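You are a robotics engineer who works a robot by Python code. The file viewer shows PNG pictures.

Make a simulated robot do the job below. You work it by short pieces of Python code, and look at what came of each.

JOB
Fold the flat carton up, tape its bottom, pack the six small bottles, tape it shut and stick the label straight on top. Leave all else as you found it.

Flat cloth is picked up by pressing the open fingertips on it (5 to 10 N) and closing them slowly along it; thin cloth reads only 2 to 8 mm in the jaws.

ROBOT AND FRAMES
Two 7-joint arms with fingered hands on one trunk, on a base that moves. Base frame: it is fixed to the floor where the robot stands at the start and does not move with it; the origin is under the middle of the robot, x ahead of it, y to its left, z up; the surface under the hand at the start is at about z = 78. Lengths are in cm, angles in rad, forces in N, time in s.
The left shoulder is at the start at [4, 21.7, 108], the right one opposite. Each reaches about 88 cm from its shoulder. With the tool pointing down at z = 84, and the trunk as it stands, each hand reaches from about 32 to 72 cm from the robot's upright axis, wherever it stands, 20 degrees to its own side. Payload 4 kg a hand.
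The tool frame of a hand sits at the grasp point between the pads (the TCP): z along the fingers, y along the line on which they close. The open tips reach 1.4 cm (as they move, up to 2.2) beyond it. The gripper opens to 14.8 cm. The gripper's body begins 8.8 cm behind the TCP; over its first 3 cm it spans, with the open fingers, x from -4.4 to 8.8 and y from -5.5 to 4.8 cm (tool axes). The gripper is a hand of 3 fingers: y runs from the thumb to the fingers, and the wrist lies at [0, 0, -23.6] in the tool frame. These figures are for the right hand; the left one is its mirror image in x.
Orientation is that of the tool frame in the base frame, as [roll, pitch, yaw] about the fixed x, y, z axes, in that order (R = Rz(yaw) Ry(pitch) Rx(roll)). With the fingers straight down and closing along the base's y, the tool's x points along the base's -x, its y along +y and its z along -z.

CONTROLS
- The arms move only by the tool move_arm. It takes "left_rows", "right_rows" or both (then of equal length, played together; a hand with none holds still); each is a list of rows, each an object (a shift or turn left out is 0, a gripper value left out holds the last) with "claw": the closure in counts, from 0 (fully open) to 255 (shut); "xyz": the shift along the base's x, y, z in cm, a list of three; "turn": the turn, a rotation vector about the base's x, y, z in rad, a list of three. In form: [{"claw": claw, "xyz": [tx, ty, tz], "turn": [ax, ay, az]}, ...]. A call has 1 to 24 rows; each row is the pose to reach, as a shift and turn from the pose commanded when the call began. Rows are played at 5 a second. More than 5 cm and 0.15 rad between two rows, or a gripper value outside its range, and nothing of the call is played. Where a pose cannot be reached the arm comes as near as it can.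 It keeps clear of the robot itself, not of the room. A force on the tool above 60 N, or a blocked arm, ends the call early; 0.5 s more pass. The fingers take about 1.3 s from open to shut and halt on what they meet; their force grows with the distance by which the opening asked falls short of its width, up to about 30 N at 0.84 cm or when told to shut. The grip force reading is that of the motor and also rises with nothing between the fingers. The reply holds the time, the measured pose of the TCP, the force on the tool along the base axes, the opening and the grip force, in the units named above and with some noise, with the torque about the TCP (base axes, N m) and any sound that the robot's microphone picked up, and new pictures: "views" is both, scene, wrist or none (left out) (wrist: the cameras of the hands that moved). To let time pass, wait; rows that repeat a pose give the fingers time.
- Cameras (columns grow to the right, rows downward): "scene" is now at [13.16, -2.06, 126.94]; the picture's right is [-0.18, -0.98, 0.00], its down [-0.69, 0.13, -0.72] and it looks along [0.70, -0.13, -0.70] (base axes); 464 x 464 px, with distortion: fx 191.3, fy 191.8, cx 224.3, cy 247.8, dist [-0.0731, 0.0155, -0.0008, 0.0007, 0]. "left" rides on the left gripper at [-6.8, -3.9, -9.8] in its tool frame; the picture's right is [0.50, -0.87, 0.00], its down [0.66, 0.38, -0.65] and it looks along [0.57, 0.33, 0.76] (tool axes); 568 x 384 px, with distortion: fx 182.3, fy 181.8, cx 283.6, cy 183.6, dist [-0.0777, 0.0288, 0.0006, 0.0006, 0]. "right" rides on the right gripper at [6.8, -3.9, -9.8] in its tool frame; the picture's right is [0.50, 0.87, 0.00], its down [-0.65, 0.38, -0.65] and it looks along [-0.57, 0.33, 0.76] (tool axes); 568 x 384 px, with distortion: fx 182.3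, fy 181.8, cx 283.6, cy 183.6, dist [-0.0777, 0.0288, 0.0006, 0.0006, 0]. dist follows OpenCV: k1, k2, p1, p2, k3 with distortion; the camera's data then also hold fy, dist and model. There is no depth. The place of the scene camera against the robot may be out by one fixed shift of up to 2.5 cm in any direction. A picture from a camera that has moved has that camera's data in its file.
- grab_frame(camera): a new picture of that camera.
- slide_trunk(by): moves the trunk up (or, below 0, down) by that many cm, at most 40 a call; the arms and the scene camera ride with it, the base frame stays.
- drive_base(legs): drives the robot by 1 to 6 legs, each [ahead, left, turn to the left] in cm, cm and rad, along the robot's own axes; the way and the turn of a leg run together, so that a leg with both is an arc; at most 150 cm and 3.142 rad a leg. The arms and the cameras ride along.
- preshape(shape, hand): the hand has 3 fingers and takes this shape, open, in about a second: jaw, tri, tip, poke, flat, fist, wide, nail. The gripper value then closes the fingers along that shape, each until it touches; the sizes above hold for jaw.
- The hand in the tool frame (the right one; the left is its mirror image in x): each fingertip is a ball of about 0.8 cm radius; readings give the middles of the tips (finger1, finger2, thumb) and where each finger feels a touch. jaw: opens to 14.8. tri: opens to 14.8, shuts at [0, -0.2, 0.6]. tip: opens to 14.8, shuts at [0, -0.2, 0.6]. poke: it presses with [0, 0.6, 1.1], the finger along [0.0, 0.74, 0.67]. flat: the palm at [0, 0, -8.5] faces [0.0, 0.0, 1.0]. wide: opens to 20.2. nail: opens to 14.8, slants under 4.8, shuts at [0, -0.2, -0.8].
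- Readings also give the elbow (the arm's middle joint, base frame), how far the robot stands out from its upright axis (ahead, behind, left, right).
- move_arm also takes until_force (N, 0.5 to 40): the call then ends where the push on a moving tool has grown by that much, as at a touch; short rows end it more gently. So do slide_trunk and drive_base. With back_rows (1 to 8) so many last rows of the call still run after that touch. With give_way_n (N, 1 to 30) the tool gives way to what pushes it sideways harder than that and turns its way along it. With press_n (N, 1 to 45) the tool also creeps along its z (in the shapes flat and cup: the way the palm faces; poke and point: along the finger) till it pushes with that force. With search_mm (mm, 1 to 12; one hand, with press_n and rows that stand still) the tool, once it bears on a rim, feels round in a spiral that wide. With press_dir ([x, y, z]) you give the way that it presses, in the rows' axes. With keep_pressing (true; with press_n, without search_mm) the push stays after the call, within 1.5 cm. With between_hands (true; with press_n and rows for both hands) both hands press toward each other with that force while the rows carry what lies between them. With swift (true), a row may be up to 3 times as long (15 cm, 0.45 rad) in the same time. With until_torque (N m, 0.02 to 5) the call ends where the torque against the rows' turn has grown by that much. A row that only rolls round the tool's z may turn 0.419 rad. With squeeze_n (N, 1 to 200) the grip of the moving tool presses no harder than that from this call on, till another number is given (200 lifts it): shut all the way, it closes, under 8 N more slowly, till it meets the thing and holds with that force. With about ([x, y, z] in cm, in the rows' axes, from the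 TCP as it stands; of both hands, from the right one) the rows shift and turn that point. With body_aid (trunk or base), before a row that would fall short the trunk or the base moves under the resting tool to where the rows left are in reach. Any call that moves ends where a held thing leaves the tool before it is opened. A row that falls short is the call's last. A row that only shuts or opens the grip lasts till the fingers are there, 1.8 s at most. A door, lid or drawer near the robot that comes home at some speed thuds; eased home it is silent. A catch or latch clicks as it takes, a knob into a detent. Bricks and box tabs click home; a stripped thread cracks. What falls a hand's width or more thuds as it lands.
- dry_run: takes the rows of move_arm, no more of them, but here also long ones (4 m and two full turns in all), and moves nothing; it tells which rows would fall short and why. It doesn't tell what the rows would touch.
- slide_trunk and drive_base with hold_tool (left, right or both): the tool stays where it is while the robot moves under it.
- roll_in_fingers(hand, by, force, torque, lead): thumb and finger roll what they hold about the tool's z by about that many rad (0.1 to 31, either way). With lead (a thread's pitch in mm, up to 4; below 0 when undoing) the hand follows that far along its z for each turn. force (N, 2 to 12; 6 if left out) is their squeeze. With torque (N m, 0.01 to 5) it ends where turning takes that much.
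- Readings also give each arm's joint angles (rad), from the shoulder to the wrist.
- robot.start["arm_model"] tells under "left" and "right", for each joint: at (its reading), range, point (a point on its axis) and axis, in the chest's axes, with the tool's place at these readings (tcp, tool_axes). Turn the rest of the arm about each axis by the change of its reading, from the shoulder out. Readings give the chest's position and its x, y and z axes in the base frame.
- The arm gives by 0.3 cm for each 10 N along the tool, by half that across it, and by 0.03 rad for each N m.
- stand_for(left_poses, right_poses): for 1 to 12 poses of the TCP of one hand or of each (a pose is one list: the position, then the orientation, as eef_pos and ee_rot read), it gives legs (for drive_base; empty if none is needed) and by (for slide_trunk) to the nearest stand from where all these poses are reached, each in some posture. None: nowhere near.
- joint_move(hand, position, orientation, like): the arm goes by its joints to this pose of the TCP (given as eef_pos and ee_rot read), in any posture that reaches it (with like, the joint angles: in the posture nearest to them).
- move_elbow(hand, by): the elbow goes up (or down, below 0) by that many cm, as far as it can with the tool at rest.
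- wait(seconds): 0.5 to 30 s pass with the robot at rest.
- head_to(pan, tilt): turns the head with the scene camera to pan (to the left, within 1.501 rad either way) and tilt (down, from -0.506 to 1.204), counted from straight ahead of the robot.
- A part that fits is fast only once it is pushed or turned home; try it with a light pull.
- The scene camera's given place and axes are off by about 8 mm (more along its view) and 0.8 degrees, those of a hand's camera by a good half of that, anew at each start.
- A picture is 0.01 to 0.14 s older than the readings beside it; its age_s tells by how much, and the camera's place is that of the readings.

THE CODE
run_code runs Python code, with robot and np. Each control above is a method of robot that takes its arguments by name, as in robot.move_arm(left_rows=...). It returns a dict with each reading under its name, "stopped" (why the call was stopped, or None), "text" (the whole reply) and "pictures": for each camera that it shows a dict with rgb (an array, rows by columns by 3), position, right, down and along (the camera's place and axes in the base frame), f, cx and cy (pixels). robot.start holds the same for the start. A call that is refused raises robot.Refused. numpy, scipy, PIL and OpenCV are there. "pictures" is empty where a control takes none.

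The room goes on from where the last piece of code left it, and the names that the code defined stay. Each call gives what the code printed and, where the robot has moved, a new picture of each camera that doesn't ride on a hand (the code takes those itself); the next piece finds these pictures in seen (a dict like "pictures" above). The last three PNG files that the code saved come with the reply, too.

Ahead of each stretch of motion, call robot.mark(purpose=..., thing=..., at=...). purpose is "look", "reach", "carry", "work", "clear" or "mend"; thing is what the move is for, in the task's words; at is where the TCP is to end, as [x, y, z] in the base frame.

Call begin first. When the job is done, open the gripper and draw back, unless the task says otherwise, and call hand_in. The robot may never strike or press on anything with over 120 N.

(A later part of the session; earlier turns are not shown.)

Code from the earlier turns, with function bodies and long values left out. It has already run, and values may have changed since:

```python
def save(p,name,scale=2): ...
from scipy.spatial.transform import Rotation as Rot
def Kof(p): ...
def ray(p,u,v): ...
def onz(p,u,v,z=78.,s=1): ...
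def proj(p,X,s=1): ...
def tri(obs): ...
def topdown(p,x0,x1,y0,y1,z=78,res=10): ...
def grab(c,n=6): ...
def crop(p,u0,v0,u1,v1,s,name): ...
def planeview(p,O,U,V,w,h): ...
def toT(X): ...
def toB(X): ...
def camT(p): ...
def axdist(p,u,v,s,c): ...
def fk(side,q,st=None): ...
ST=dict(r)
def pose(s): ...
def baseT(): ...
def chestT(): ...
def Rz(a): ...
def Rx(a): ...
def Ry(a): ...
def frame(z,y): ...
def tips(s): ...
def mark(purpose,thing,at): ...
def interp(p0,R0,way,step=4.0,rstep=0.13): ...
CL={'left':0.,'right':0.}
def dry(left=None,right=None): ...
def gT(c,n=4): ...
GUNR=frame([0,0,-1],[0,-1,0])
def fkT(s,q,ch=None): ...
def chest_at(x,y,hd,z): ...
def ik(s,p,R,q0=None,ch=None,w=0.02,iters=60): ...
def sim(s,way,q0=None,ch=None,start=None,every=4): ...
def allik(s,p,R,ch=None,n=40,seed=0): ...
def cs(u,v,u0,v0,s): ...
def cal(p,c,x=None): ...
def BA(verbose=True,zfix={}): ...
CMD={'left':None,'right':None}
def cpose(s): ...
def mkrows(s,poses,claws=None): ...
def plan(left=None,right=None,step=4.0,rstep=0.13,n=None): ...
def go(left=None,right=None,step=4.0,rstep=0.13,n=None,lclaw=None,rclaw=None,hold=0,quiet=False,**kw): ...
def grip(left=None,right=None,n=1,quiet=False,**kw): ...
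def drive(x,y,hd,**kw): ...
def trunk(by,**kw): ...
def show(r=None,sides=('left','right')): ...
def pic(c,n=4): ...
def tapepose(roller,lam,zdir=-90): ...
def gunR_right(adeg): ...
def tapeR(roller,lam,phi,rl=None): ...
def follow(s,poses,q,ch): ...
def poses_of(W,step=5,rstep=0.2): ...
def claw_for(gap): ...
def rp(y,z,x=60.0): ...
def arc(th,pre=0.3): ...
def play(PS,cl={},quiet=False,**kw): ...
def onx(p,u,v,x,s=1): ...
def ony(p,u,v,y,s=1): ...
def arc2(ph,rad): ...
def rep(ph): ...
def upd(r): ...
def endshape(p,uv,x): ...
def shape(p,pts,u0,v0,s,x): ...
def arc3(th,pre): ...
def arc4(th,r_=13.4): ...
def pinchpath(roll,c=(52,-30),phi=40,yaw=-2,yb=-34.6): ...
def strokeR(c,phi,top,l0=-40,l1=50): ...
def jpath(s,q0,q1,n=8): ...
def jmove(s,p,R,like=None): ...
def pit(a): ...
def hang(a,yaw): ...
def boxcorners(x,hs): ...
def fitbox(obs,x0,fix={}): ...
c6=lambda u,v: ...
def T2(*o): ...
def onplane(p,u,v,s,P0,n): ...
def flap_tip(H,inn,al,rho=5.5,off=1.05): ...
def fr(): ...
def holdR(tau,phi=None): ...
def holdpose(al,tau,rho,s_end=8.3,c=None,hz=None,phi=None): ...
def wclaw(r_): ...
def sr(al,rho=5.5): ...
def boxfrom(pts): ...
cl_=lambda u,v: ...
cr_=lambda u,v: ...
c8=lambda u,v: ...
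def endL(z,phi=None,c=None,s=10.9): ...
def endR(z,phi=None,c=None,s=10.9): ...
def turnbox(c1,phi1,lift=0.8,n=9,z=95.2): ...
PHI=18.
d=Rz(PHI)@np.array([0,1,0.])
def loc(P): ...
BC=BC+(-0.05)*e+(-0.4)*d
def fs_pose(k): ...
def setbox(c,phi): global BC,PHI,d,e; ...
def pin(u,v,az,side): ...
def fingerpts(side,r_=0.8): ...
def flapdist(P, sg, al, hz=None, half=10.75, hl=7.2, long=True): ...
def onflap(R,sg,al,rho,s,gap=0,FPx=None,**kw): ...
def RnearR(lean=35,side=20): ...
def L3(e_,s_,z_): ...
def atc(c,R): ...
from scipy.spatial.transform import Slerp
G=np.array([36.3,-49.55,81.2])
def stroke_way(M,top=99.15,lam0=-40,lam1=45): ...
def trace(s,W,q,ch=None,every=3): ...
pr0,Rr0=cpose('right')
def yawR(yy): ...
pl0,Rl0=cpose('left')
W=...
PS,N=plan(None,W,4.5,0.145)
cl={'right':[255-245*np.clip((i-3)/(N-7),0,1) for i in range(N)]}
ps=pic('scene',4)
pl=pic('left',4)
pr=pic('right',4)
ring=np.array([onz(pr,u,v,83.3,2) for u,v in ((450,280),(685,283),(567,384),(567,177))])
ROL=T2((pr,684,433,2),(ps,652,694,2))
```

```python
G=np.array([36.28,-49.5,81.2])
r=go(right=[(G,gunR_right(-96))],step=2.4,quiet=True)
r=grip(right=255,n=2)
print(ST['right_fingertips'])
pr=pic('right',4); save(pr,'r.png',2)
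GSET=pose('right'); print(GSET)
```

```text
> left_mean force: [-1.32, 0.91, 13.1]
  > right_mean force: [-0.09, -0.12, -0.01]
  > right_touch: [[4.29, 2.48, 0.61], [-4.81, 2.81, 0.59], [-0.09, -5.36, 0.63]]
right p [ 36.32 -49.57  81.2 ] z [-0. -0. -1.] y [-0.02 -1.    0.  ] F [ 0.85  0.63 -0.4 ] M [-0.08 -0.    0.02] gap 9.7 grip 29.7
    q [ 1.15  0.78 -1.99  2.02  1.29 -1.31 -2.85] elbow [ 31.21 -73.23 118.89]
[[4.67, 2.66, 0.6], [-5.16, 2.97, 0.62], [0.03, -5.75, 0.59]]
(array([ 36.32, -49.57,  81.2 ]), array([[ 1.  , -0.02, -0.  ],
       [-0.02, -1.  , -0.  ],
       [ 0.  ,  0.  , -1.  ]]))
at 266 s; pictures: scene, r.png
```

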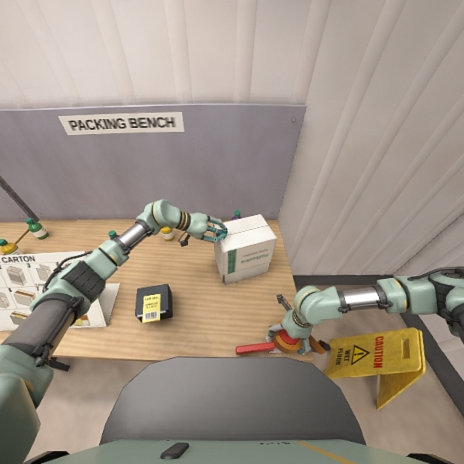

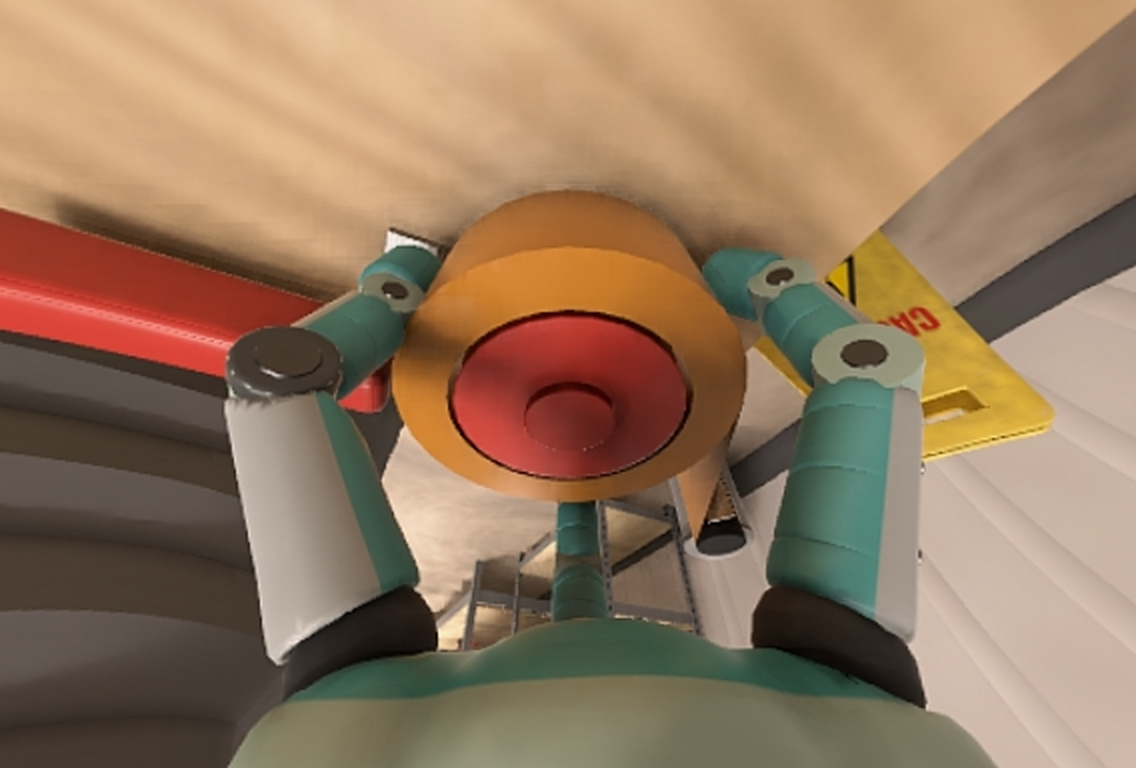

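```python
p0,R0=GSET
top=onz(pr,721,545,83.0,2); print(top, R0.T@(top-p0), R0.T@(ROL-p0))
RLC=R0.T@(np.array([(top[0]+ROL[0])/2,(top[1]+ROL[1])/2,80.75])-p0); print(RLC)
HEND=R0.T@(np.array([30.65,-31.35,80.7])-p0)
def TP(s_,z_,lam,e_=0.): return tapeR(L3(e_,s_,z_),lam,PHI,RLC)
Wg=[(p0+[0,0,9],R0),None,TP(-20,96,-10,-9),TP(-14.5,94.3,-40)]
mid=Slerp([0,1],Rot.from_matrix([R0,Wg[2][1]]))(0.4).as_matrix(); Wg[1]=(np.array([45,-55,101.]),mid)
PS,N=plan(None,Wg,4.5,0.145); print(N)
for p,R in PS['right'][::2]: print(p.round(0),'handle',loc(p+R@HEND).round(0),'roller',loc(p+R@RLC).round(0))
q=trace('right',[(p0,R0)]+Wg,np.array(ST['right_joint angles']))
PS2,N=plan(None,Wg,7,0.22); r=robot.dry_run(right_rows=mkrows('right',PS2['right'])); print(r['text'][:300])
```

```text
[ 30.9  -61.29  83.  ] [-5.23 11.81 -1.8 ] [-5.03 11.66 -1.52]
[-5.13 11.74  0.45]
19
[ 36. -50.  85.] handle [-36.  15.  85.] roller [-45. -13.  85.]
[ 38. -50.  92.] handle [-33.  13.  93.] roller [-44. -14.  90.]
[ 41. -53.  96.] handle [-29.  10. 100.] roller [-42. -16.  91.]
[ 44. -55. 100.] handle [-26.   6. 107.] roller [-39. -17.  93.]
[ 50. -56. 103.] handle [-21.   2. 112.] roller [-33. -18.  93.]
[ 55. -56. 105.] handle [-16.  -3. 117.] roller [-26. -18.  93.]
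[ 61. -57. 106.] handle [-12.  -7. 121.] roller [-18. -19.  94.]
[ 67. -58. 108.] handle [ -9. -12. 125.] roller [-10. -20.  96.]
[ 71. -57. 106.] handle [ -5. -17. 125.] roller [ -5. -17.  95.]
[ 76. -56. 104.] handle [  0. -22. 123.] roller [  0. -14.  94.]
0 [-36.09  -4.2   81.2 ] [ 1.16  0.77 -1.99  2.01  1.31 -1.31 -2.87] err 0.0 0.00 [ 31. -73. 119.]
3 [-36.09  -4.2   89.94] [ 1.36  0.84 -1.98  2.21  1.51 -1.45 -2.79] err 0.0 0.00 [ 32. -75. 124.]
6 [-33.05  -7.95  95.3 ] [ 1.36  1.11 -1.85  2.29  1.35 -1.21 -2.9 ] err 0.0 0.00 [ 24. -81. 126.]
9 [-29.92 -11.82 100.55] [ 1.44  1.32 -1.88  2.29  1.16 -0.83 -2.97] err 0.0 0.00 [ 18. -84. 129.]
12 [-23.66 -15.14 103.26] [ 1.28  1.33 -1.74  2.14  0.74 -0.46 -2.74] err 0.0 0.00 [ 17. -84. 127.]
15 [-17.11 -18.41 105.73] [ 0.81  1.22 -1.23  1.96  0.07 -0.31 -2.18] err 0.0 0.00 [ 18. -83. 122.]
18 [-10.56 -21.67 108.19] [ 0.47  0.93 -0.68  1.72 -0.32 -0.2  -1.99] err 0.0 0.00 [ 19. -78. 111.]
21 [ -4.46 -22.51 106.11] [ 0.54  0.71 -0.62  1.44 -0.29 -0.04 -1.92] err 0.0 0.00 [ 23. -72. 108.]
23 [ -0.45 -22.73 104.11] [ 0.63  0.59 -0.63  1.21 -0.24  0.08 -1.87] err 0.0 0.00 [ 27. -68. 107.]
every row is in reach
right fingertips at the last pose, as now bent (base frame): [[88.7, -40.8, 100.1], [83.7, -32.6, 102.6], [87.6, -39.0, 109.6]]
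at 266 s; pictures: scene
```

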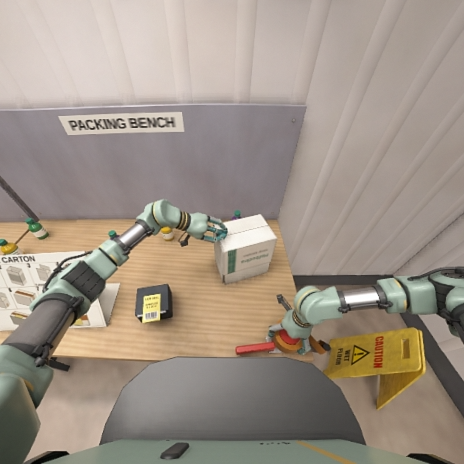

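```python
for uv in ((521,429),(552,476),(535.5,452),(441,501)): print(uv,loc(onz(ps,*uv,99.15,2)))
mark('carry','tape gun',Wg[-1][0])
r=play({'right':PS['right']+[PS['right'][-1]]*2})
print(fr())
ps=pic('scene',4); pl=pic('left',4); pr=pic('right',4)
save(ps,'s.png',2); save(pl,'l.png',2); save(pr,'r.png',2)
```

```text
(521, 429) [  6.7  -11.13  99.15]
(552, 476) [ -7.71 -10.67  99.15]
(535.5, 452) [ -0.74 -10.75  99.15]
(441, 501) [-7.08 10.97 99.15]
  > left_mean force: [-2.68, 1.85, 13.76]
  > right_mean force: [1.02, 0.21, -4.49]
  > right_touch: [[4.2, 2.74, 0.58], [-4.79, 2.9, 0.63], [-0.01, -5.31, 0.64]]
right p [ 76.18 -55.51 104.06] z [0.94 0.33 0.  ] y [-0.09  0.27 -0.96] F [ 0.67 -0.66 -3.8 ] M [-0.06 -0.02  0.02] gap 9.64 grip 30.2
    q [ 0.63  0.59 -0.63  1.22 -0.1   0.09 -2.01] elbow [ 26.29 -68.59 107.3 ]
(array([-2.22,  2.38, 13.76]), array([ 1.04, -0.01, -4.49]))
at 270 s; pictures: scene, s.png, l.png, r.png
```

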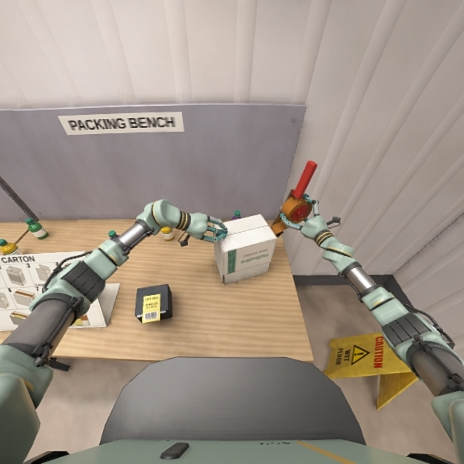

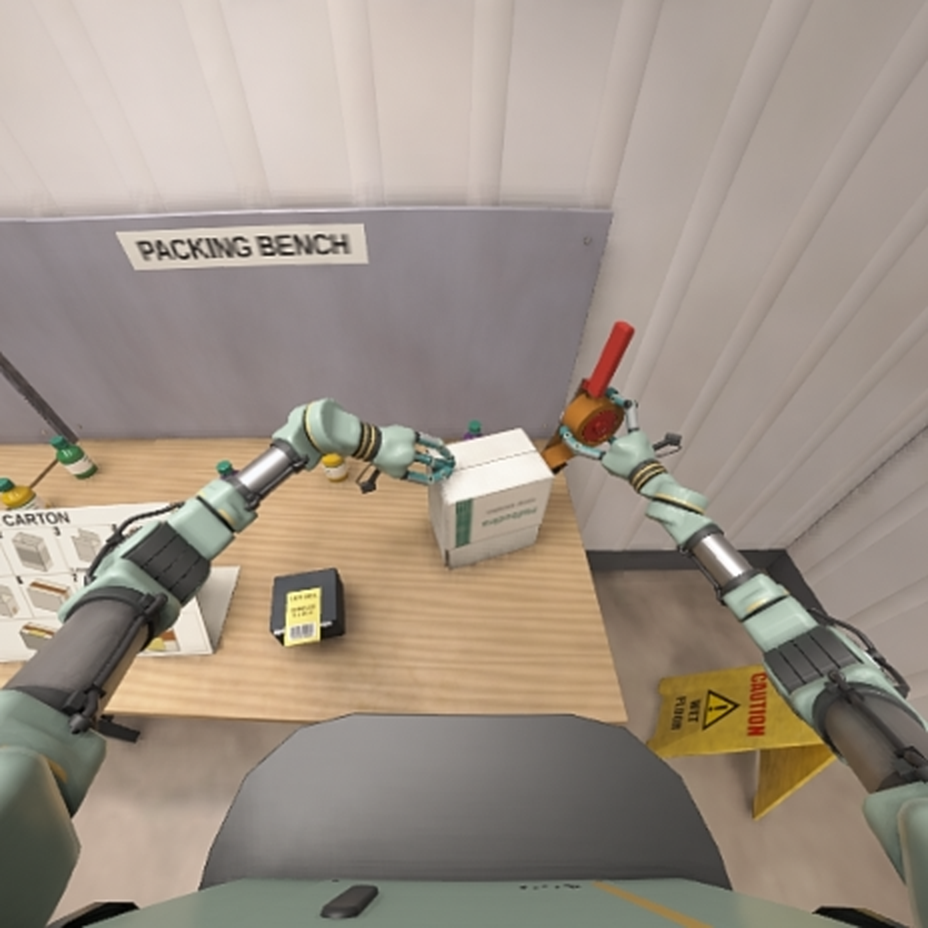

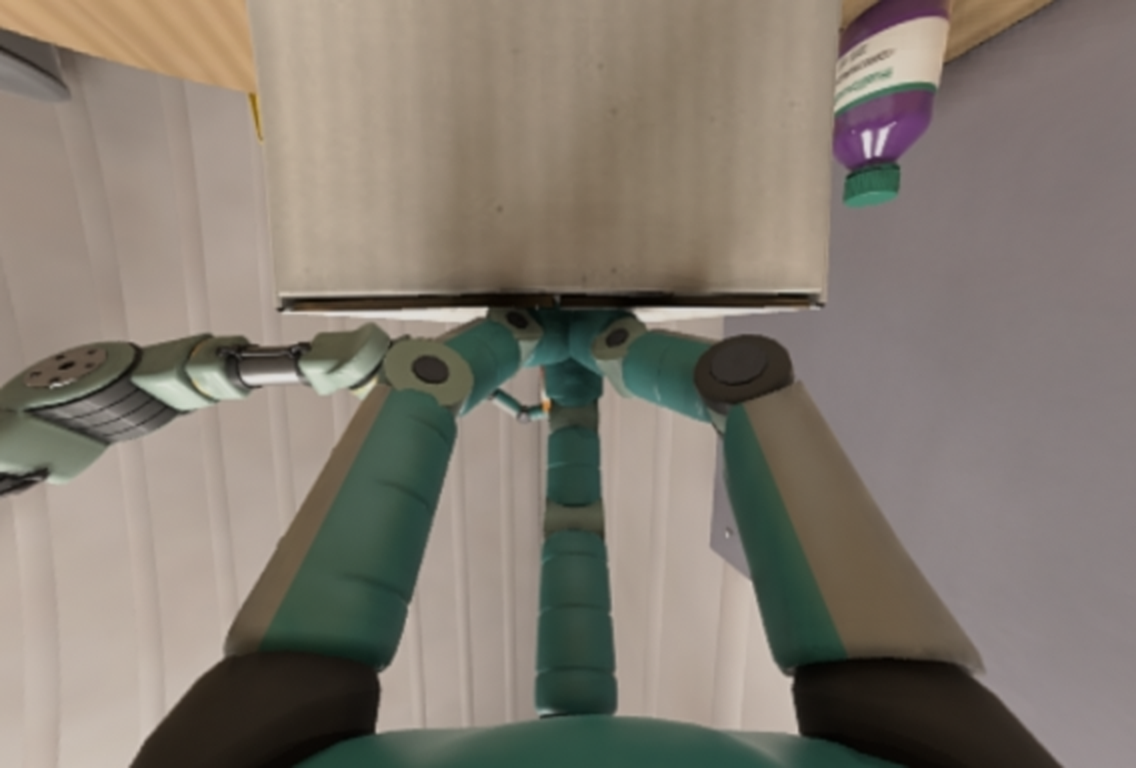

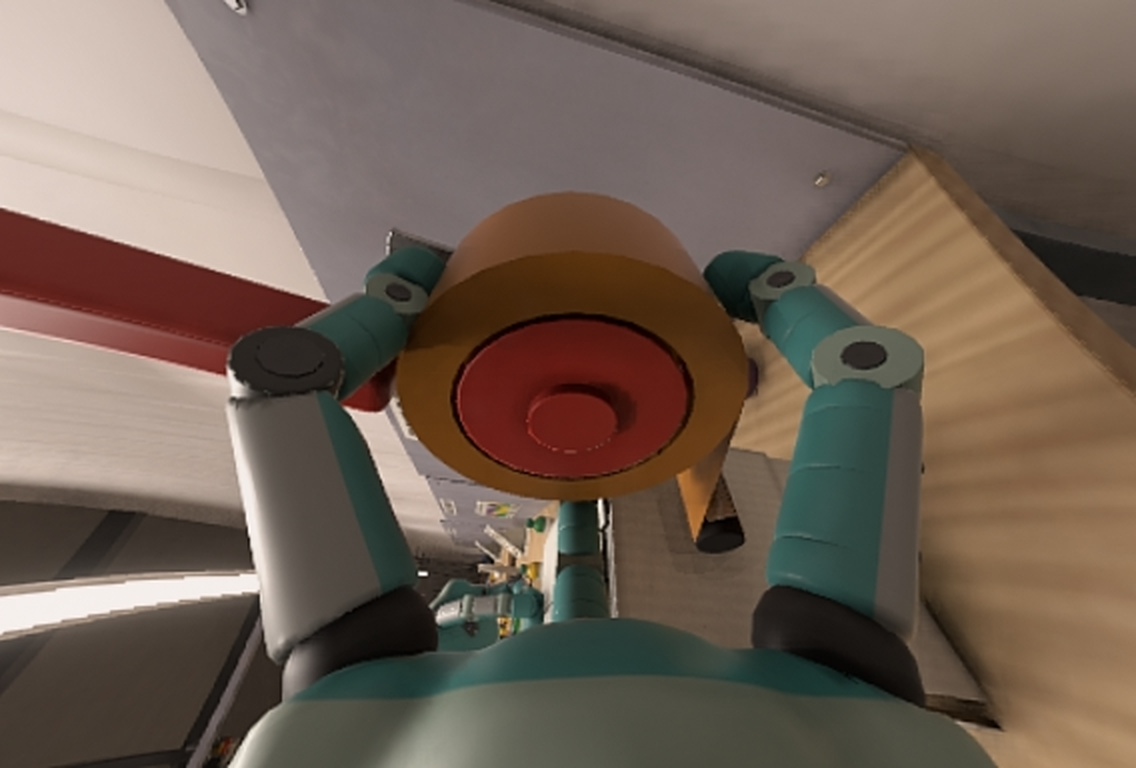

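```python
for uv in ((766,456),(916,588),(612,612),(600,497)): print(uv,loc(onplane(pr,*uv,2,BC-10.9*d,d)))
def roller(): p,R=pose('right'); return loc(p+R@RLC)
F0=fr()[1].copy()
mark('work','tape on the bottom of the carton',TP(-12,94.3,-40)[0])
r=go(right=[TP(-11.2,94.3,-40,-0.3)],step=0.5,until_force=4)
print(roller())
r=upd(robot.wait(seconds=0.5)); print(fr()[0],fr()[1]-F0,roller()); print([l for l in r['text'].split('\n') if 'sound' in l or 'hear' in l])
pr=pic('right',4); save(pr,'r.png',2)
```

```text
(766, 456) [  7.59 -10.9   84.78]
(916, 588) [ -1.9  -10.9   77.62]
(612, 612) [ -4.38 -10.9   99.17]
(600, 497) [  2.11 -10.9   99.4 ]
STOPPED: stopped in row 7 (right hand): the force on the tool changed by as much as was asked; the commanded pose now lies on the row's line, as far along as the tool got
  > right_touch: [[4.34, 2.69, 0.65], [-4.76, 2.96, 0.62], [-0.02, -5.23, 0.57]]
  > heard: rip
  > stopped in row 7 (right hand): the force on the tool changed by as much as was asked; the commanded pose now lies on the row's line, as far along as the tool got
right p [ 75.11 -53.12 103.86] z [0.95 0.32 0.  ] y [-0.09  0.26 -0.96] F [ 0.35 -1.2  -5.1 ] M [-0.23 -0.04 -0.03] gap 9.65 grip 29.6
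    q [ 0.58  0.57 -0.6   1.32 -0.11 -0.01 -2.  ] elbow [ 25.44 -68.13 105.97]
[ -0.08 -12.05  93.96]
[-1.54  0.68  5.09] [-0.61 -2.23  0.23] [ -0.04 -12.05  93.95]
[]
at 273 s; pictures: scene, r.png
```

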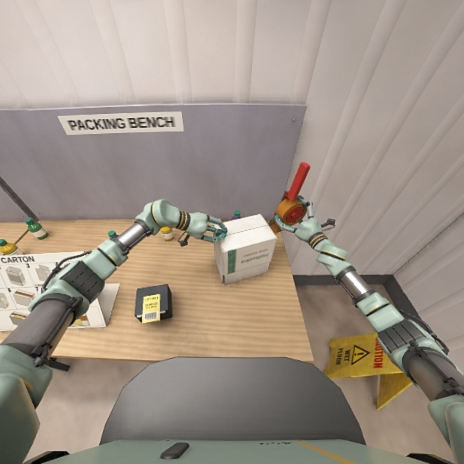

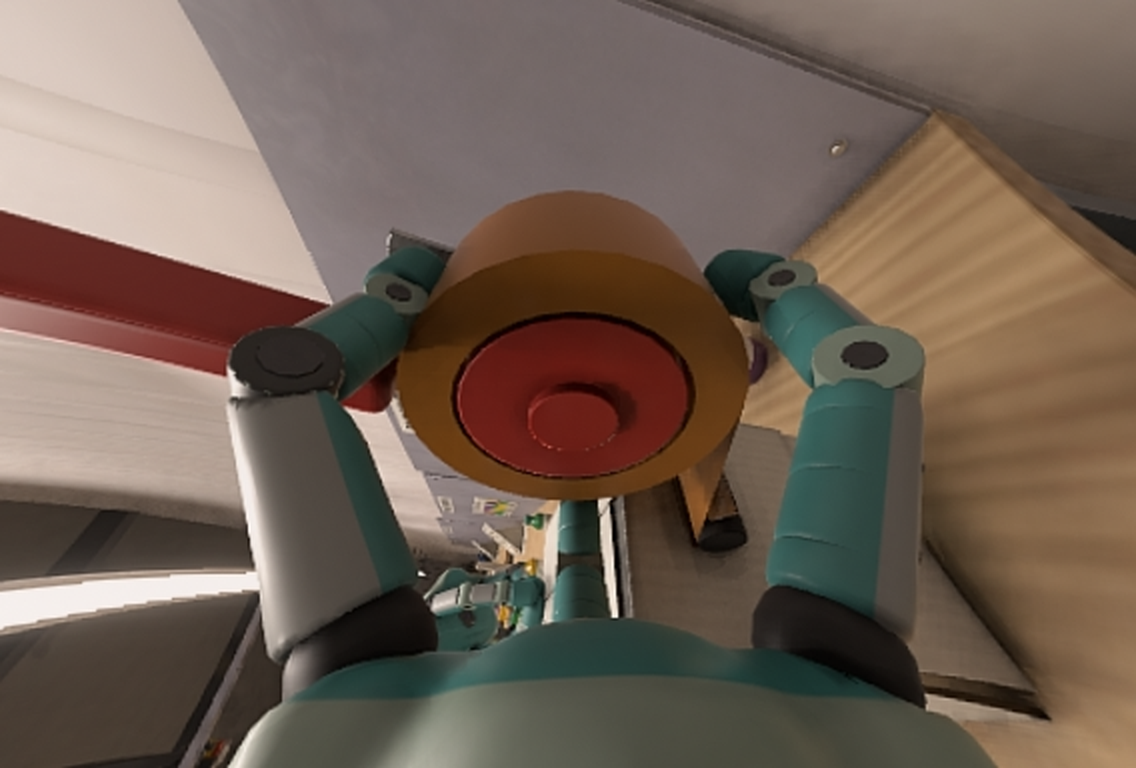

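```python
print([loc(t) for t in tips('left')])
mark('work','long flaps of the carton',pose('left')[0])
r=upd(robot.move_arm(left_rows=[{'xyz':[0,0,0]}]*4,press_n=15,press_dir=[0,0,-1],keep_pressing=True)); CMD['left']=None
show(r,['left','right']); print(fr()[0],fr()[1]-F0,roller(),[loc(t) for t in tips('left')])
pr=pic('right',4); pl=pic('left',4); crop(pr,280,200,420,340,6,'c.png'); save(pl,'l.png',2)
```

```text
[array([ -0.47,   7.77, 100.08]), array([  0.03,   7.41, 100.78]), array([  0.48,   8.1 , 100.15])]
  > left_mean force: [-2.23, 0.31, 9.42]
  > right_mean force: [1.76, -2.16, -4.38]
  > right_touch: [[4.35, 2.73, 0.57], [-4.83, 2.96, 0.59], [0.0, -5.31, 0.57]]
left p [ 66.47 -26.05 100.53] z [ 0.27 -0.78 -0.57] y [-0.72 -0.55  0.41] F [-0.59  1.05 13.5 ] M [-0.02  0.    0.  ] gap 0.0 grip 30.3
    q [ 0.99  0.41 -0.98  1.21 -1.79  1.06  0.96] elbow [ 35.33   6.22 113.55]
right p [ 75.1  -53.12 103.85] z [0.95 0.33 0.01] y [-0.08  0.26 -0.96] F [ 1.02 -3.29 -4.9 ] M [-0.33 -0.12 -0.06] gap 9.65 grip 29.3
    q [ 0.58  0.57 -0.6   1.31 -0.12 -0.01 -2.  ] elbow [ 25.32 -68.14 106.02]
[-2.11  0.78  9.42] [ 0.22 -2.47  0.11] [ -0.06 -12.08  93.93] [array([-0.43,  7.76, 99.98]), array([  0.08,   7.28, 100.73]), array([  0.45,   7.94, 100.19])]
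at 274 s; pictures: scene, c.png, l.png
```

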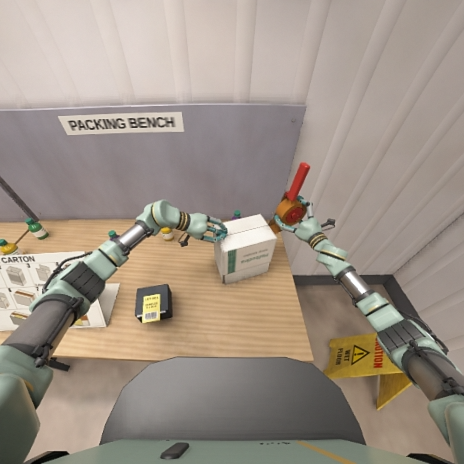

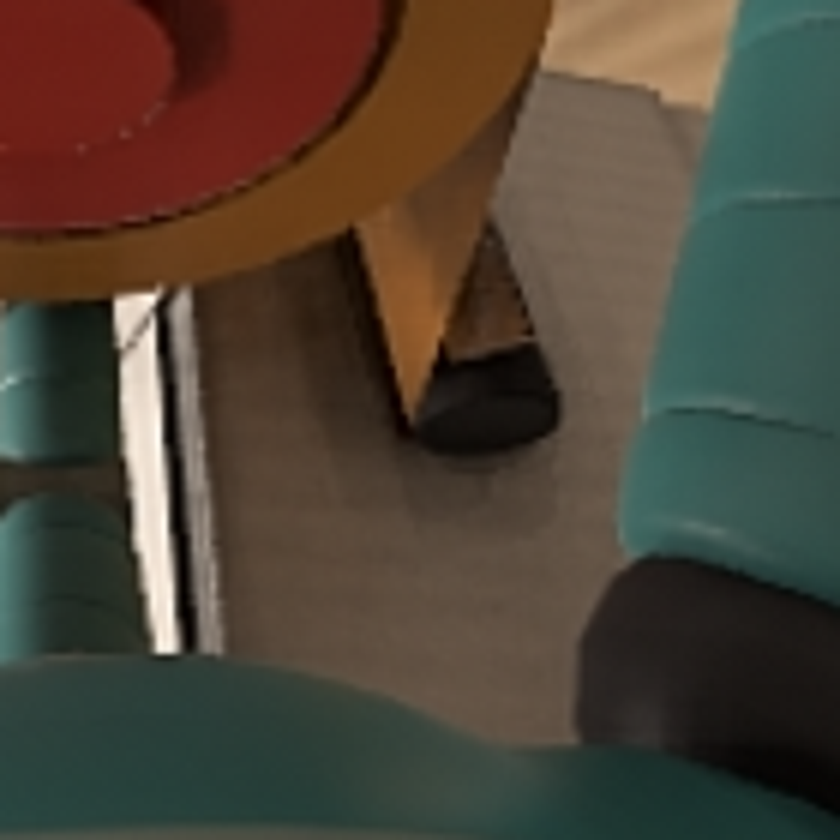

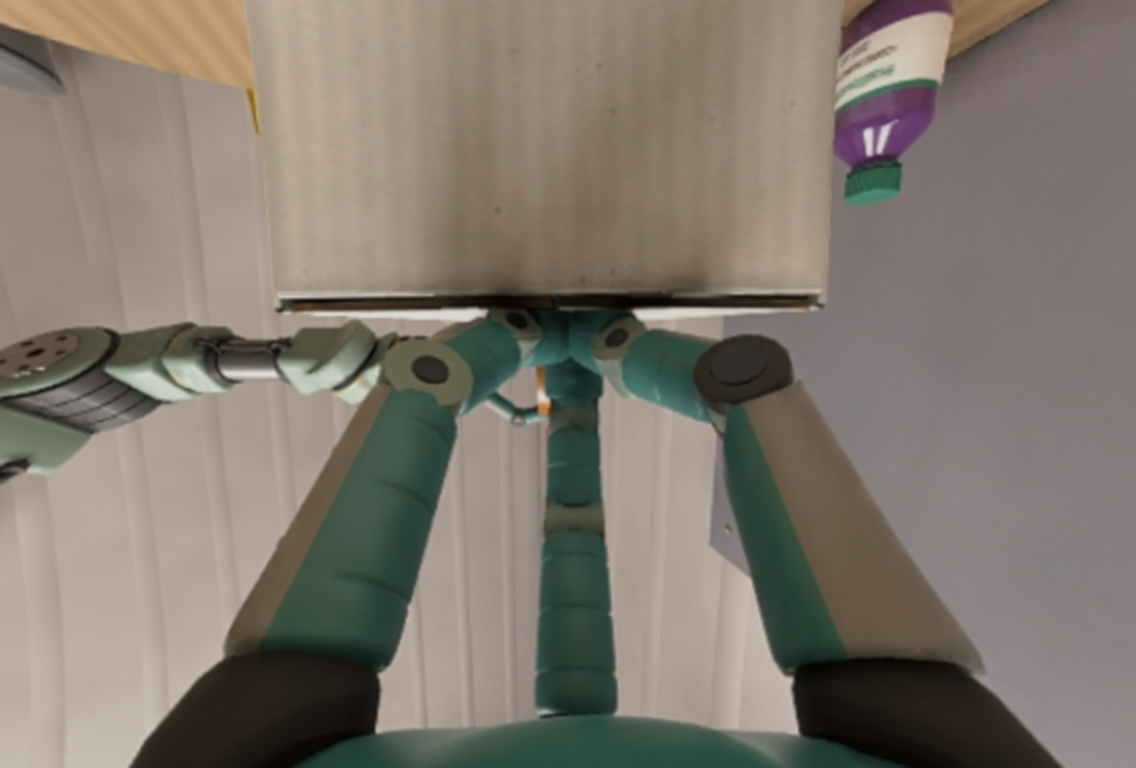

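```python
CMD['right']=None
p0,R0=pose('right')
rows=[{'xyz':[0,0,float(z)]} for z in (0,0.6,1.2,1.8,2.4,3.0,3.6,4.2,4.2,4.2)]
mark('work','tape on the bottom of the carton',p0+[0,0,4.2])
r=upd(robot.move_arm(right_rows=rows,press_n=4.5,press_dir=[float(x) for x in toB(d)])); CMD['right']=None
show(r,['left','right']); print(fr()[0],fr()[1]-F0,roller())
ps=pic('scene',4); pr=pic('right',4); crop(pr,280,200,440,360,6,'c.png'); crop(ps,190,150,330,290,6,'s.png')
```

```text
> left_mean force: [-2.21, 1.45, 14.64]
  > right_mean force: [2.4, -3.72, -4.48]
  > right_touch: [[4.33, 2.74, 0.63], [-4.84, 2.88, 0.6], [-0.08, -5.31, 0.58]]
  > heard: rip
left p [ 66.52 -26.01 100.52] z [ 0.27 -0.78 -0.56] y [-0.72 -0.55  0.41] F [-1.45  2.26 14.9 ] M [-0.07  0.01  0.  ] gap 0.0 grip 29.8
    q [ 0.99  0.42 -0.98  1.2  -1.79  1.06  0.96] elbow [ 35.33   6.22 113.55]
right p [ 75.06 -53.15 108.09] z [0.95 0.32 0.  ] y [-0.09  0.25 -0.96] F [ 1.1  -4.34 -4.6 ] M [-0.46 -0.13 -0.05] gap 9.65 grip 29.9
    q [ 0.64  0.64 -0.67  1.43 -0.04 -0.15 -1.92] elbow [ 26.17 -69.92 108.19]
[-1.85  1.89 14.64] [ 0.51 -4.13  0.01] [ -0.12 -12.11  98.16]
at 276 s; pictures: scene, c.png, s.png
```

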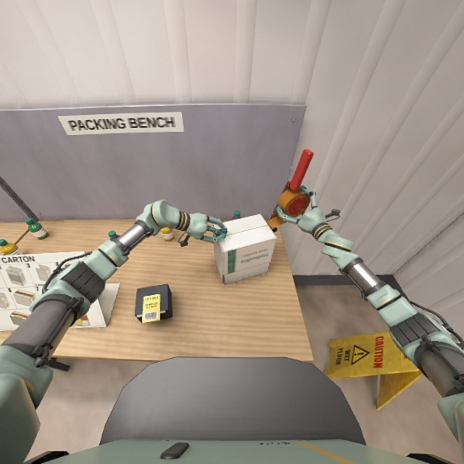

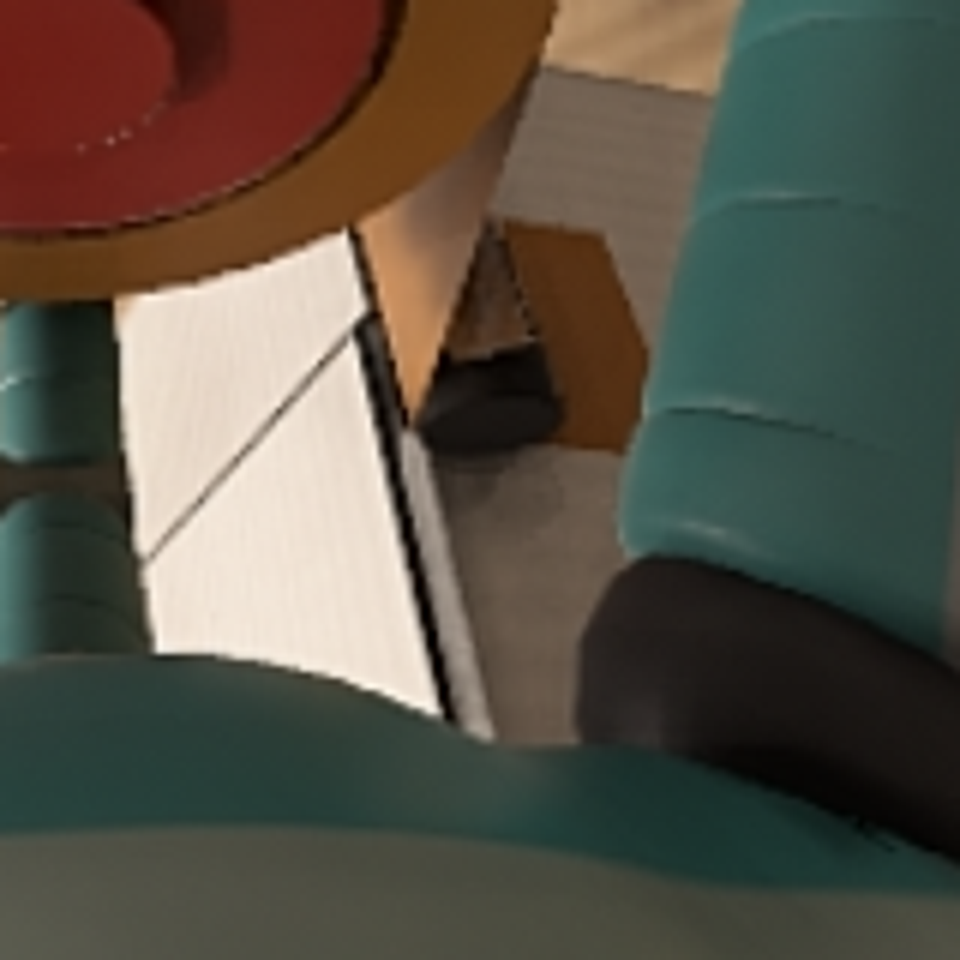

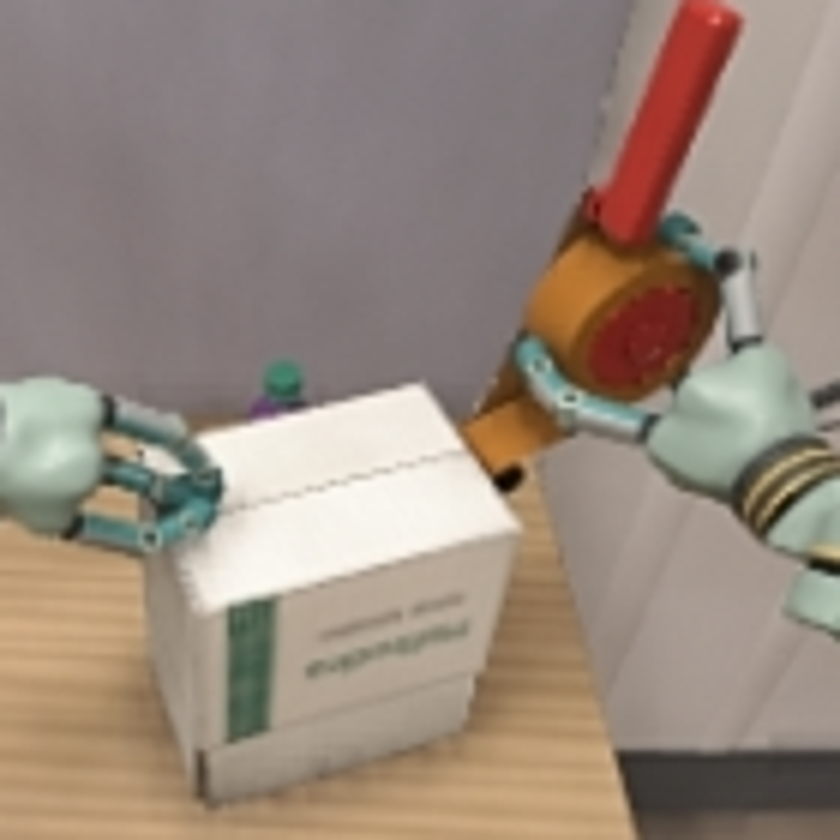

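```python
for uv in ((505,218),(603,230),(620,451),(560,443),(372,312),(447,722),(497,742)):
    print(uv,loc(onplane(pr,280+uv[0]/6,200+uv[1]/6,1,BC-10.9*d,d)))
print('seam',loc(onz(pr,280+365/6,200+322/6,99.1,1)),loc(onz(pr,280+146/6,200+562/6,99.1,1)))
```

```text
(505, 218) [  2.92 -10.9   95.24]
(603, 230) [  2.97 -10.9   92.7 ]
(620, 451) [ -2.11 -10.9   94.61]
(560, 443) [ -2.06 -10.9   95.89]
(372, 312) [  0.22 -10.9   99.17]
(447, 722) [ -6.54 -10.9   99.65]
(497, 742) [ -6.76 -10.9   98.89]
seam [  0.25 -10.46  99.1 ] [ 0.15  3.09 99.1 ]
at 276 s; pictures: none, as the robot has not moved
```

```python
pts=[(-12.1,98.7,-39),(-12.05,99.2,-37),(-11.85,99.65,-34),(-11.5,99.98,-31),(-11.0,100.1,-28),(-10.3,100.1,-25),(-9.3,100.1,-21)]
rows=[TP(s_,z_,l,-0.15) for s_,z_,l in pts]
mark('work','tape on the bottom of the carton',TP(-1,100.1,-5)[0])
r=play({'right':rows+[rows[-1]]*2}); print(fr()[0],fr()[1]-F0,roller())
CMD['right']=None; z_=roller()[2]
rows=[TP(s_,z_,l,-0.2) for s_,l in zip(np.linspace(-8.3,-1.5,8),np.linspace(-19,-5,8))]
r=play({'right':rows+[rows[-1]]*2},press_n=6,press_dir=[0,0,-1]); print(fr()[0],fr()[1]-F0,roller())
ps=pic('scene',4); pr=pic('right',4); save(pr,'r.png',2); crop(ps,170,130,310,290,6,'s.png')
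```

```text
> left_mean force: [-1.52, 0.3, 14.58]
  > right_mean force: [-0.23, 0.25, -3.87]
  > right_touch: [[3.92, 2.89, 0.53], [-5.14, 2.93, 0.56], [-0.13, -5.13, 0.63]]
right p [ 73.   -46.9  112.15] z [0.95 0.33 0.  ] y [ 0.01 -0.03 -1.  ] F [ 0.06  0.29 -5.2 ] M [-0.08  0.01 -0.01] gap 9.58 grip 30.2
    q [ 0.7   0.65 -0.79  1.65 -0.09 -0.44 -1.97] elbow [ 27.21 -70.05 109.51]
[-1.42  0.62 14.58] [-1.21  0.31  0.62] [ -0.07  -8.86 100.26]
  > left_mean force: [-0.79, -0.7, 14.31]
  > right_mean force: [0.76, -0.31, 2.95]
  > right_touch: [[4.24, 2.57, 0.59], [-4.79, 3.0, 0.49], [-0.03, -5.24, 0.54]]
  > heard: rip, rip
right p [ 69.43 -36.52 112.61] z [ 0.95  0.33 -0.  ] y [ 0.1  -0.3  -0.95] F [0.4  0.42 3.  ] M [-0.12  0.08 -0.01] gap 9.63 grip 30.4
    q [ 0.73  0.51 -0.94  1.81 -0.14 -0.8  -2.1 ] elbow [ 29.43 -65.62 107.6 ]
[-0.92 -0.51 14.31] [-0.37 -0.45  7.44] [-0.12 -1.52 99.85]
at 280 s; pictures: scene, r.png, s.png
```

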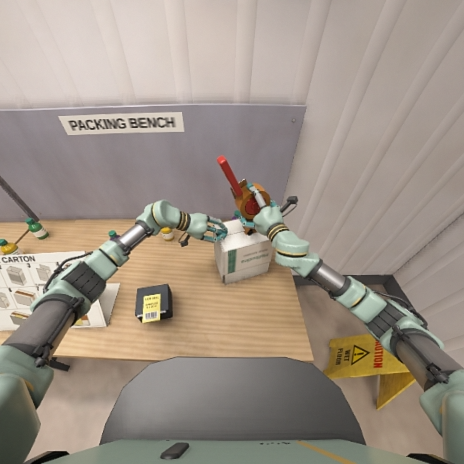

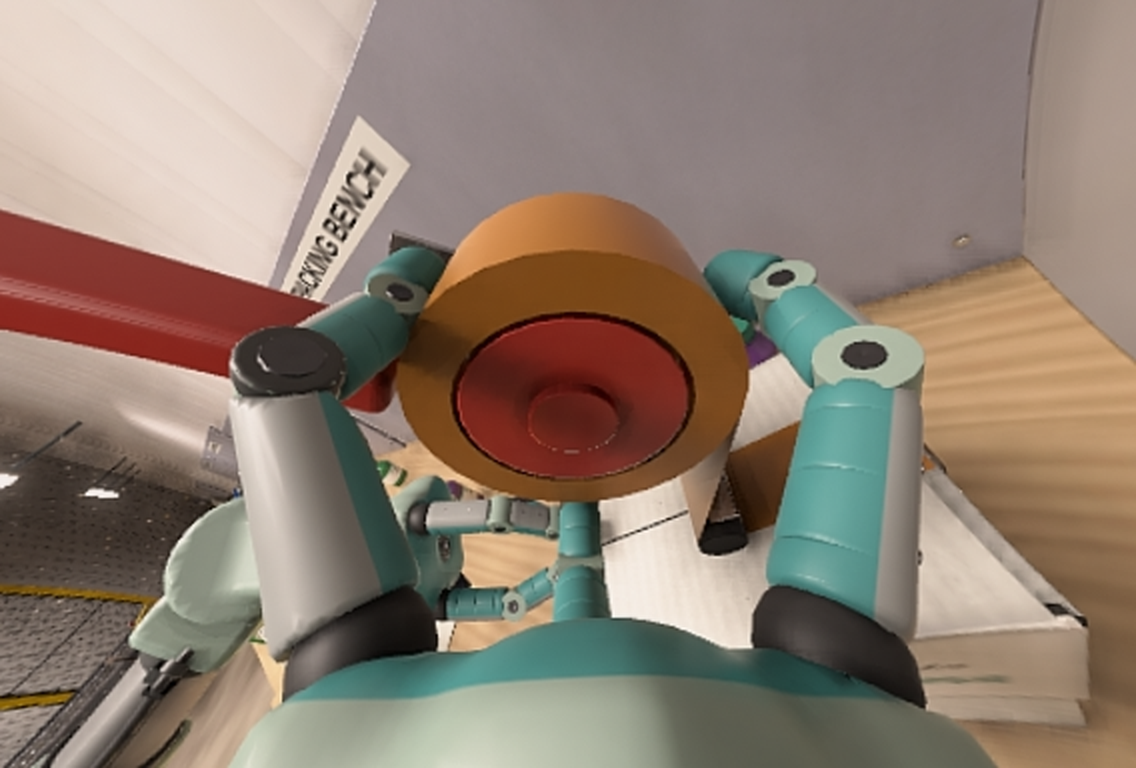

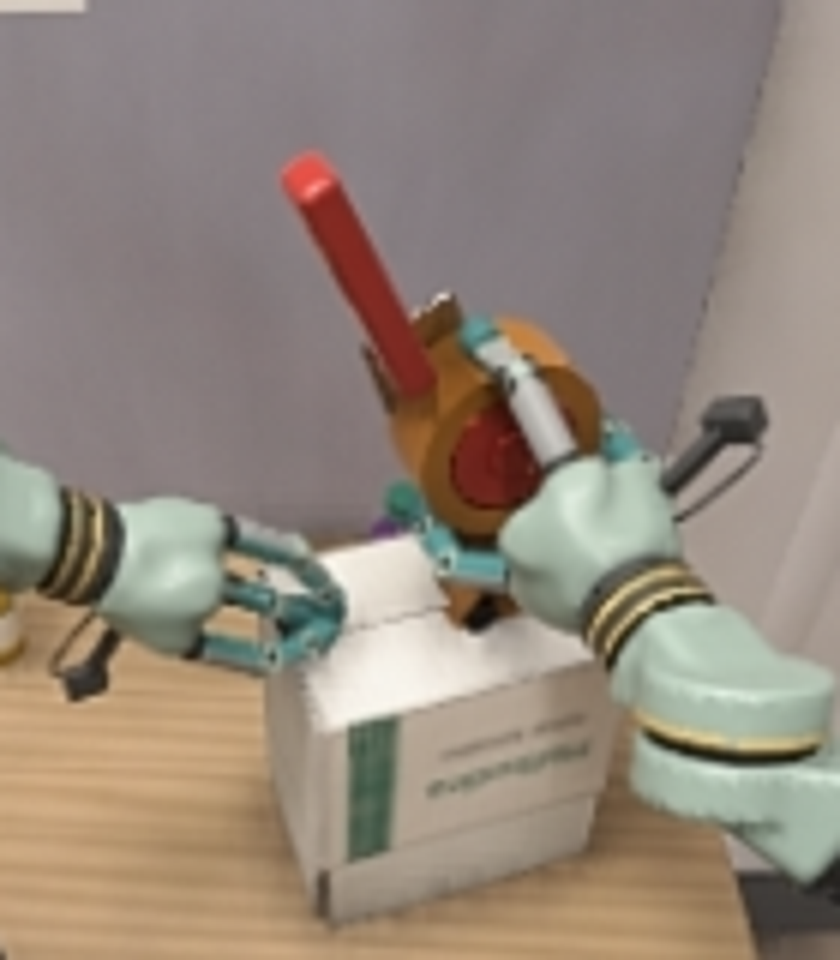

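```python
p0,R0=pose('right')
def gl(u,v,zt):
    P=onplane(pr,u,v,1,p0+R0@np.array([0,0,zt]),R0[:,2]); t=R0.T@(P-p0)
    a=-RLC[:2]/np.linalg.norm(RLC[:2]); b=np.array([a[1],-a[0]]); w=t[:2]-RLC[:2]
    return np.round([w@a,w@b],2),loc(P)
crop(pr,325,205,395,290,12,'c.png')
for nm,uv,zt in (('disc c',(361.5,272),-1.9),('disc L',(350,272),-1.9),('disc R',(373.5,269),-1.9),('plate top L',(354.5,260.5),-1.9),('plate top R',(369.2,257),-1.9),('plate far R',(362.5,237),2.9)): print(nm,gl(*uv,zt))
```

```text
disc c (array([-0.04,  0.22]), array([-2.48, -1.29, 99.84]))
disc L (array([0.75, 1.16]), array([ -2.48,  -0.42, 100.71]))
disc R (array([-0.14, -1.  ]), array([-2.48, -2.5 , 99.63]))
plate top L (array([ 2.9 , -0.18]), array([ -2.47,  -1.95, 102.74]))
plate top R (array([ 2.68, -1.51]), array([ -2.47,  -3.26, 102.4 ]))
plate far R (array([-1.98, -0.73]), array([ 2.32, -2.07, 97.8 ]))
at 280 s; pictures: c.png
```

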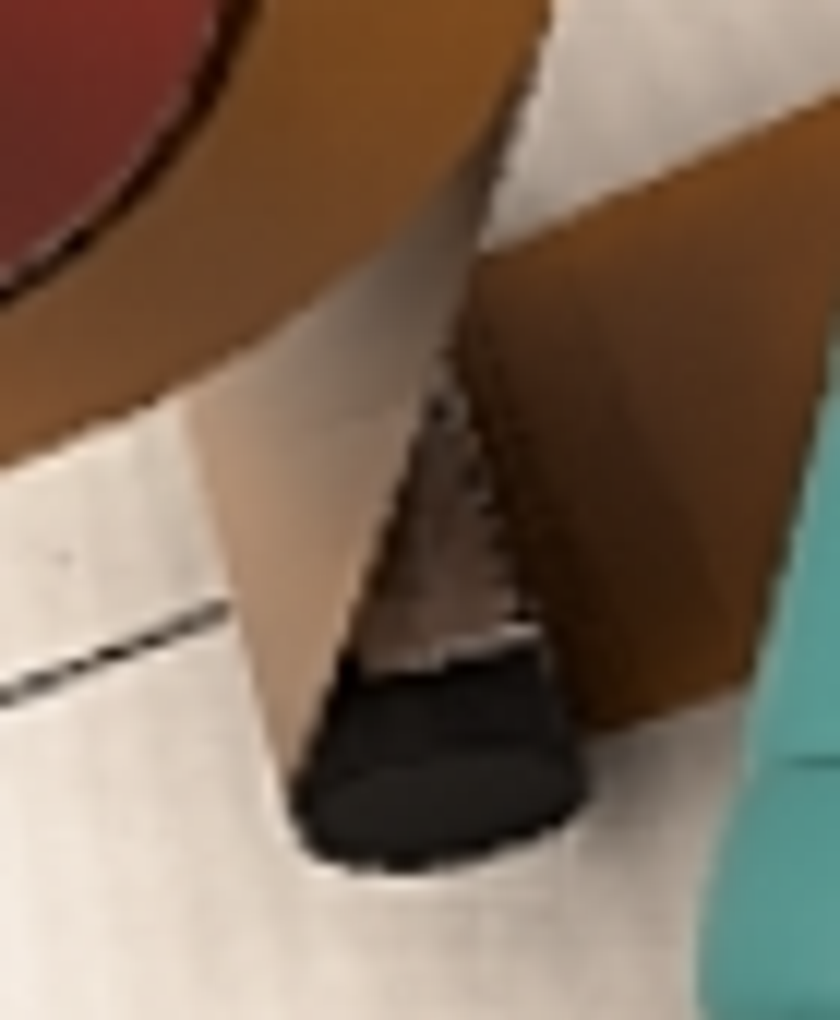

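```python
def seg(a,b,r_,n=6): return [(a+(b-a)*t,r_) for t in np.linspace(0,1,n)]
def body(s,q,ch=None,r_=0.8,gun=False):
    P_,R_,pts,axs=fkT(s,q,ch); sx=1 if s=='right' else -1
    S=seg(pts[1],pts[3],7)+seg(pts[3],pts[5],5,8)+seg(pts[5],P_-11*R_[:,2],5,4)
    S+=[(P_+R_@x,1.0) for x in fingerpts(s,r_)[::2]]+[(P_+R_@np.array([sx*7.6,-4.4,-11]),2.8)]
    if gun:
        S+=[(P_+R_@np.array([4*np.cos(a),4*np.sin(a),0.5]),2.6) for a in np.arange(0,6.28,0.7)]+seg(P_+R_@(HEND*0.35),P_+R_@HEND,2.0,7)+seg(P_,P_+R_@RLC,2.8,6)
    return np.array([x[0] for x in S]),np.array([x[1] for x in S])
def clear(A,B):
    D=np.linalg.norm(A[0][:,None]-B[0][None],axis=2)-A[1][:,None]-B[1][None]; i,j=np.unravel_index(D.argmin(),D.shape); return D.min().round(1),i,j
def qs(s,P,q,ch=None):
    Q=[]
    for p,R in P:
        q,ep,er,_=ik(s,p,R,q,ch,iters=30); Q.append(q)
        if ep>0.2: print(s,'ik err',round(ep,1),loc(p))
    return Q
qL=np.array(ST['left_joint angles']); qR=np.array(ST['right_joint angles'])
def LRot(lean_d,lean_e,spin): return Rz(PHI)@Ry(-lean_e)@Rx(-lean_d)@Rz(spin)@Rz(-60)@GUNR
W1=[pose('left'),(L3(-2,13,105),LRot(55,0,0)),(L3(-9,24,116),LRot(58,8,10)),(L3(-13,24,124),LRot(58,15,20))]
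W3=[W1[-1],(L3(-12,10,124),LRot(45,22,45)),(L3(-9,-3,117),LRot(20,27,75)),(L3(-5,-7,107),LRot(5,27,90)),(L3(-3.2,-7,100.6),LRot(0,27,90))]
R2=[TP(s_,99.9,l,-0.2) for s_,l in zip(np.linspace(-1.5,9.6,12),np.linspace(-5,48,12))]
R4=[TP(s_,z_,l,-0.2) for s_,z_,l in ((9.6,99.9,48),(11,99.8,50),(12,98.8,47),(12.05,96.5,32),(12.05,94.5,20),(12.05,92.8,15),(12.05,92.8,0),(12.3,92.8,-12))]
Q1=qs('left',poses_of(W1),qL); Q3=qs('left',poses_of(W3),Q1[-1]); Q2=qs('right',R2,qR); Q4=qs('right',poses_of(R4,2,.1),Q2[-1])
bR=lambda q: body('right',q,r_=5.7,gun=True); bL=lambda q: body('left',q)
print('1',[clear(bL(q),bR(qR))[0] for q in Q1]); print('2',[clear(bL(Q1[-1]),bR(q))[0] for q in Q2])
print('3',[clear(bL(q),bR(Q2[-1])) for q in Q3]); print('4',[clear(bL(Q3[-1]),bR(q)) for q in Q4])
print(Q1[-1].round(2),Q3[-1].round(2),Q2[-1].round(2),Q4[-1].round(2))
```

```text
left ik err 0.5 [ -4.51  -7.   105.25]
left ik err 2.5 [ -3.2  -7.  100.6]
1 [np.float64(5.0), np.float64(6.6), np.float64(9.2), np.float64(12.4), np.float64(14.4), np.float64(16.1), np.float64(15.7), np.float64(15.9)]
2 [np.float64(16.4), np.float64(13.9), np.float64(11.9), np.float64(10.2), np.float64(8.9), np.float64(8.3), np.float64(8.3), np.float64(9.2), np.float64(7.3), np.float64(5.4), np.float64(3.8), np.float64(3.1)]
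3 [(np.float64(3.1), np.int64(33), np.int64(41)), (np.float64(2.4), np.int64(35), np.int64(41)), (np.float64(3.5), np.int64(38), np.int64(41)), (np.float64(5.1), np.int64(41), np.int64(41)), (np.float64(6.2), np.int64(41), np.int64(41)), (np.float64(8.8), np.int64(41), np.int64(12)), (np.float64(8.9), np.int64(8), np.int64(41)), (np.float64(6.5), np.int64(5), np.int64(41)), (np.float64(5.3), np.int64(5), np.int64(41)), (np.float64(5.9), np.int64(5), np.int64(13)), (np.float64(3.2), np.int64(5), np.int64(13))]
4 [(np.float64(3.2), np.int64(5), np.int64(13)), (np.float64(3.5), np.int64(5), np.int64(13)), (np.float64(3.9), np.int64(5), np.int64(13)), (np.float64(4.1), np.int64(5), np.int64(13)), (np.float64(4.3), np.int64(5), np.int64(13)), (np.float64(4.8), np.int64(5), np.int64(13)), (np.float64(4.7), np.int64(9), np.int64(41)), (np.float64(5.1), np.int64(10), np.int64(41)), (np.float64(4.7), np.int64(10), np.int64(41)), (np.float64(4.5), np.int64(11), np.int64(41)), (np.float64(3.5), np.int64(16), np.int64(41)), (np.float64(1.9), np.int64(16), np.int64(41)), (np.float64(0.4), np.int64(17), np.int64(41))]
[ 1.09  0.99 -0.74  2.2  -1.9   1.2   1.84] [ 1.31 -0.35 -1.35  0.63 -2.84  1.65  2.91] [ 0.83  0.11 -1.36  1.65 -0.31 -1.28 -2.61] [ 0.6   0.24 -1.03  1.65 -0.49 -0.86 -1.84]
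at 280 s; pictures: none, as the robot has not moved
```

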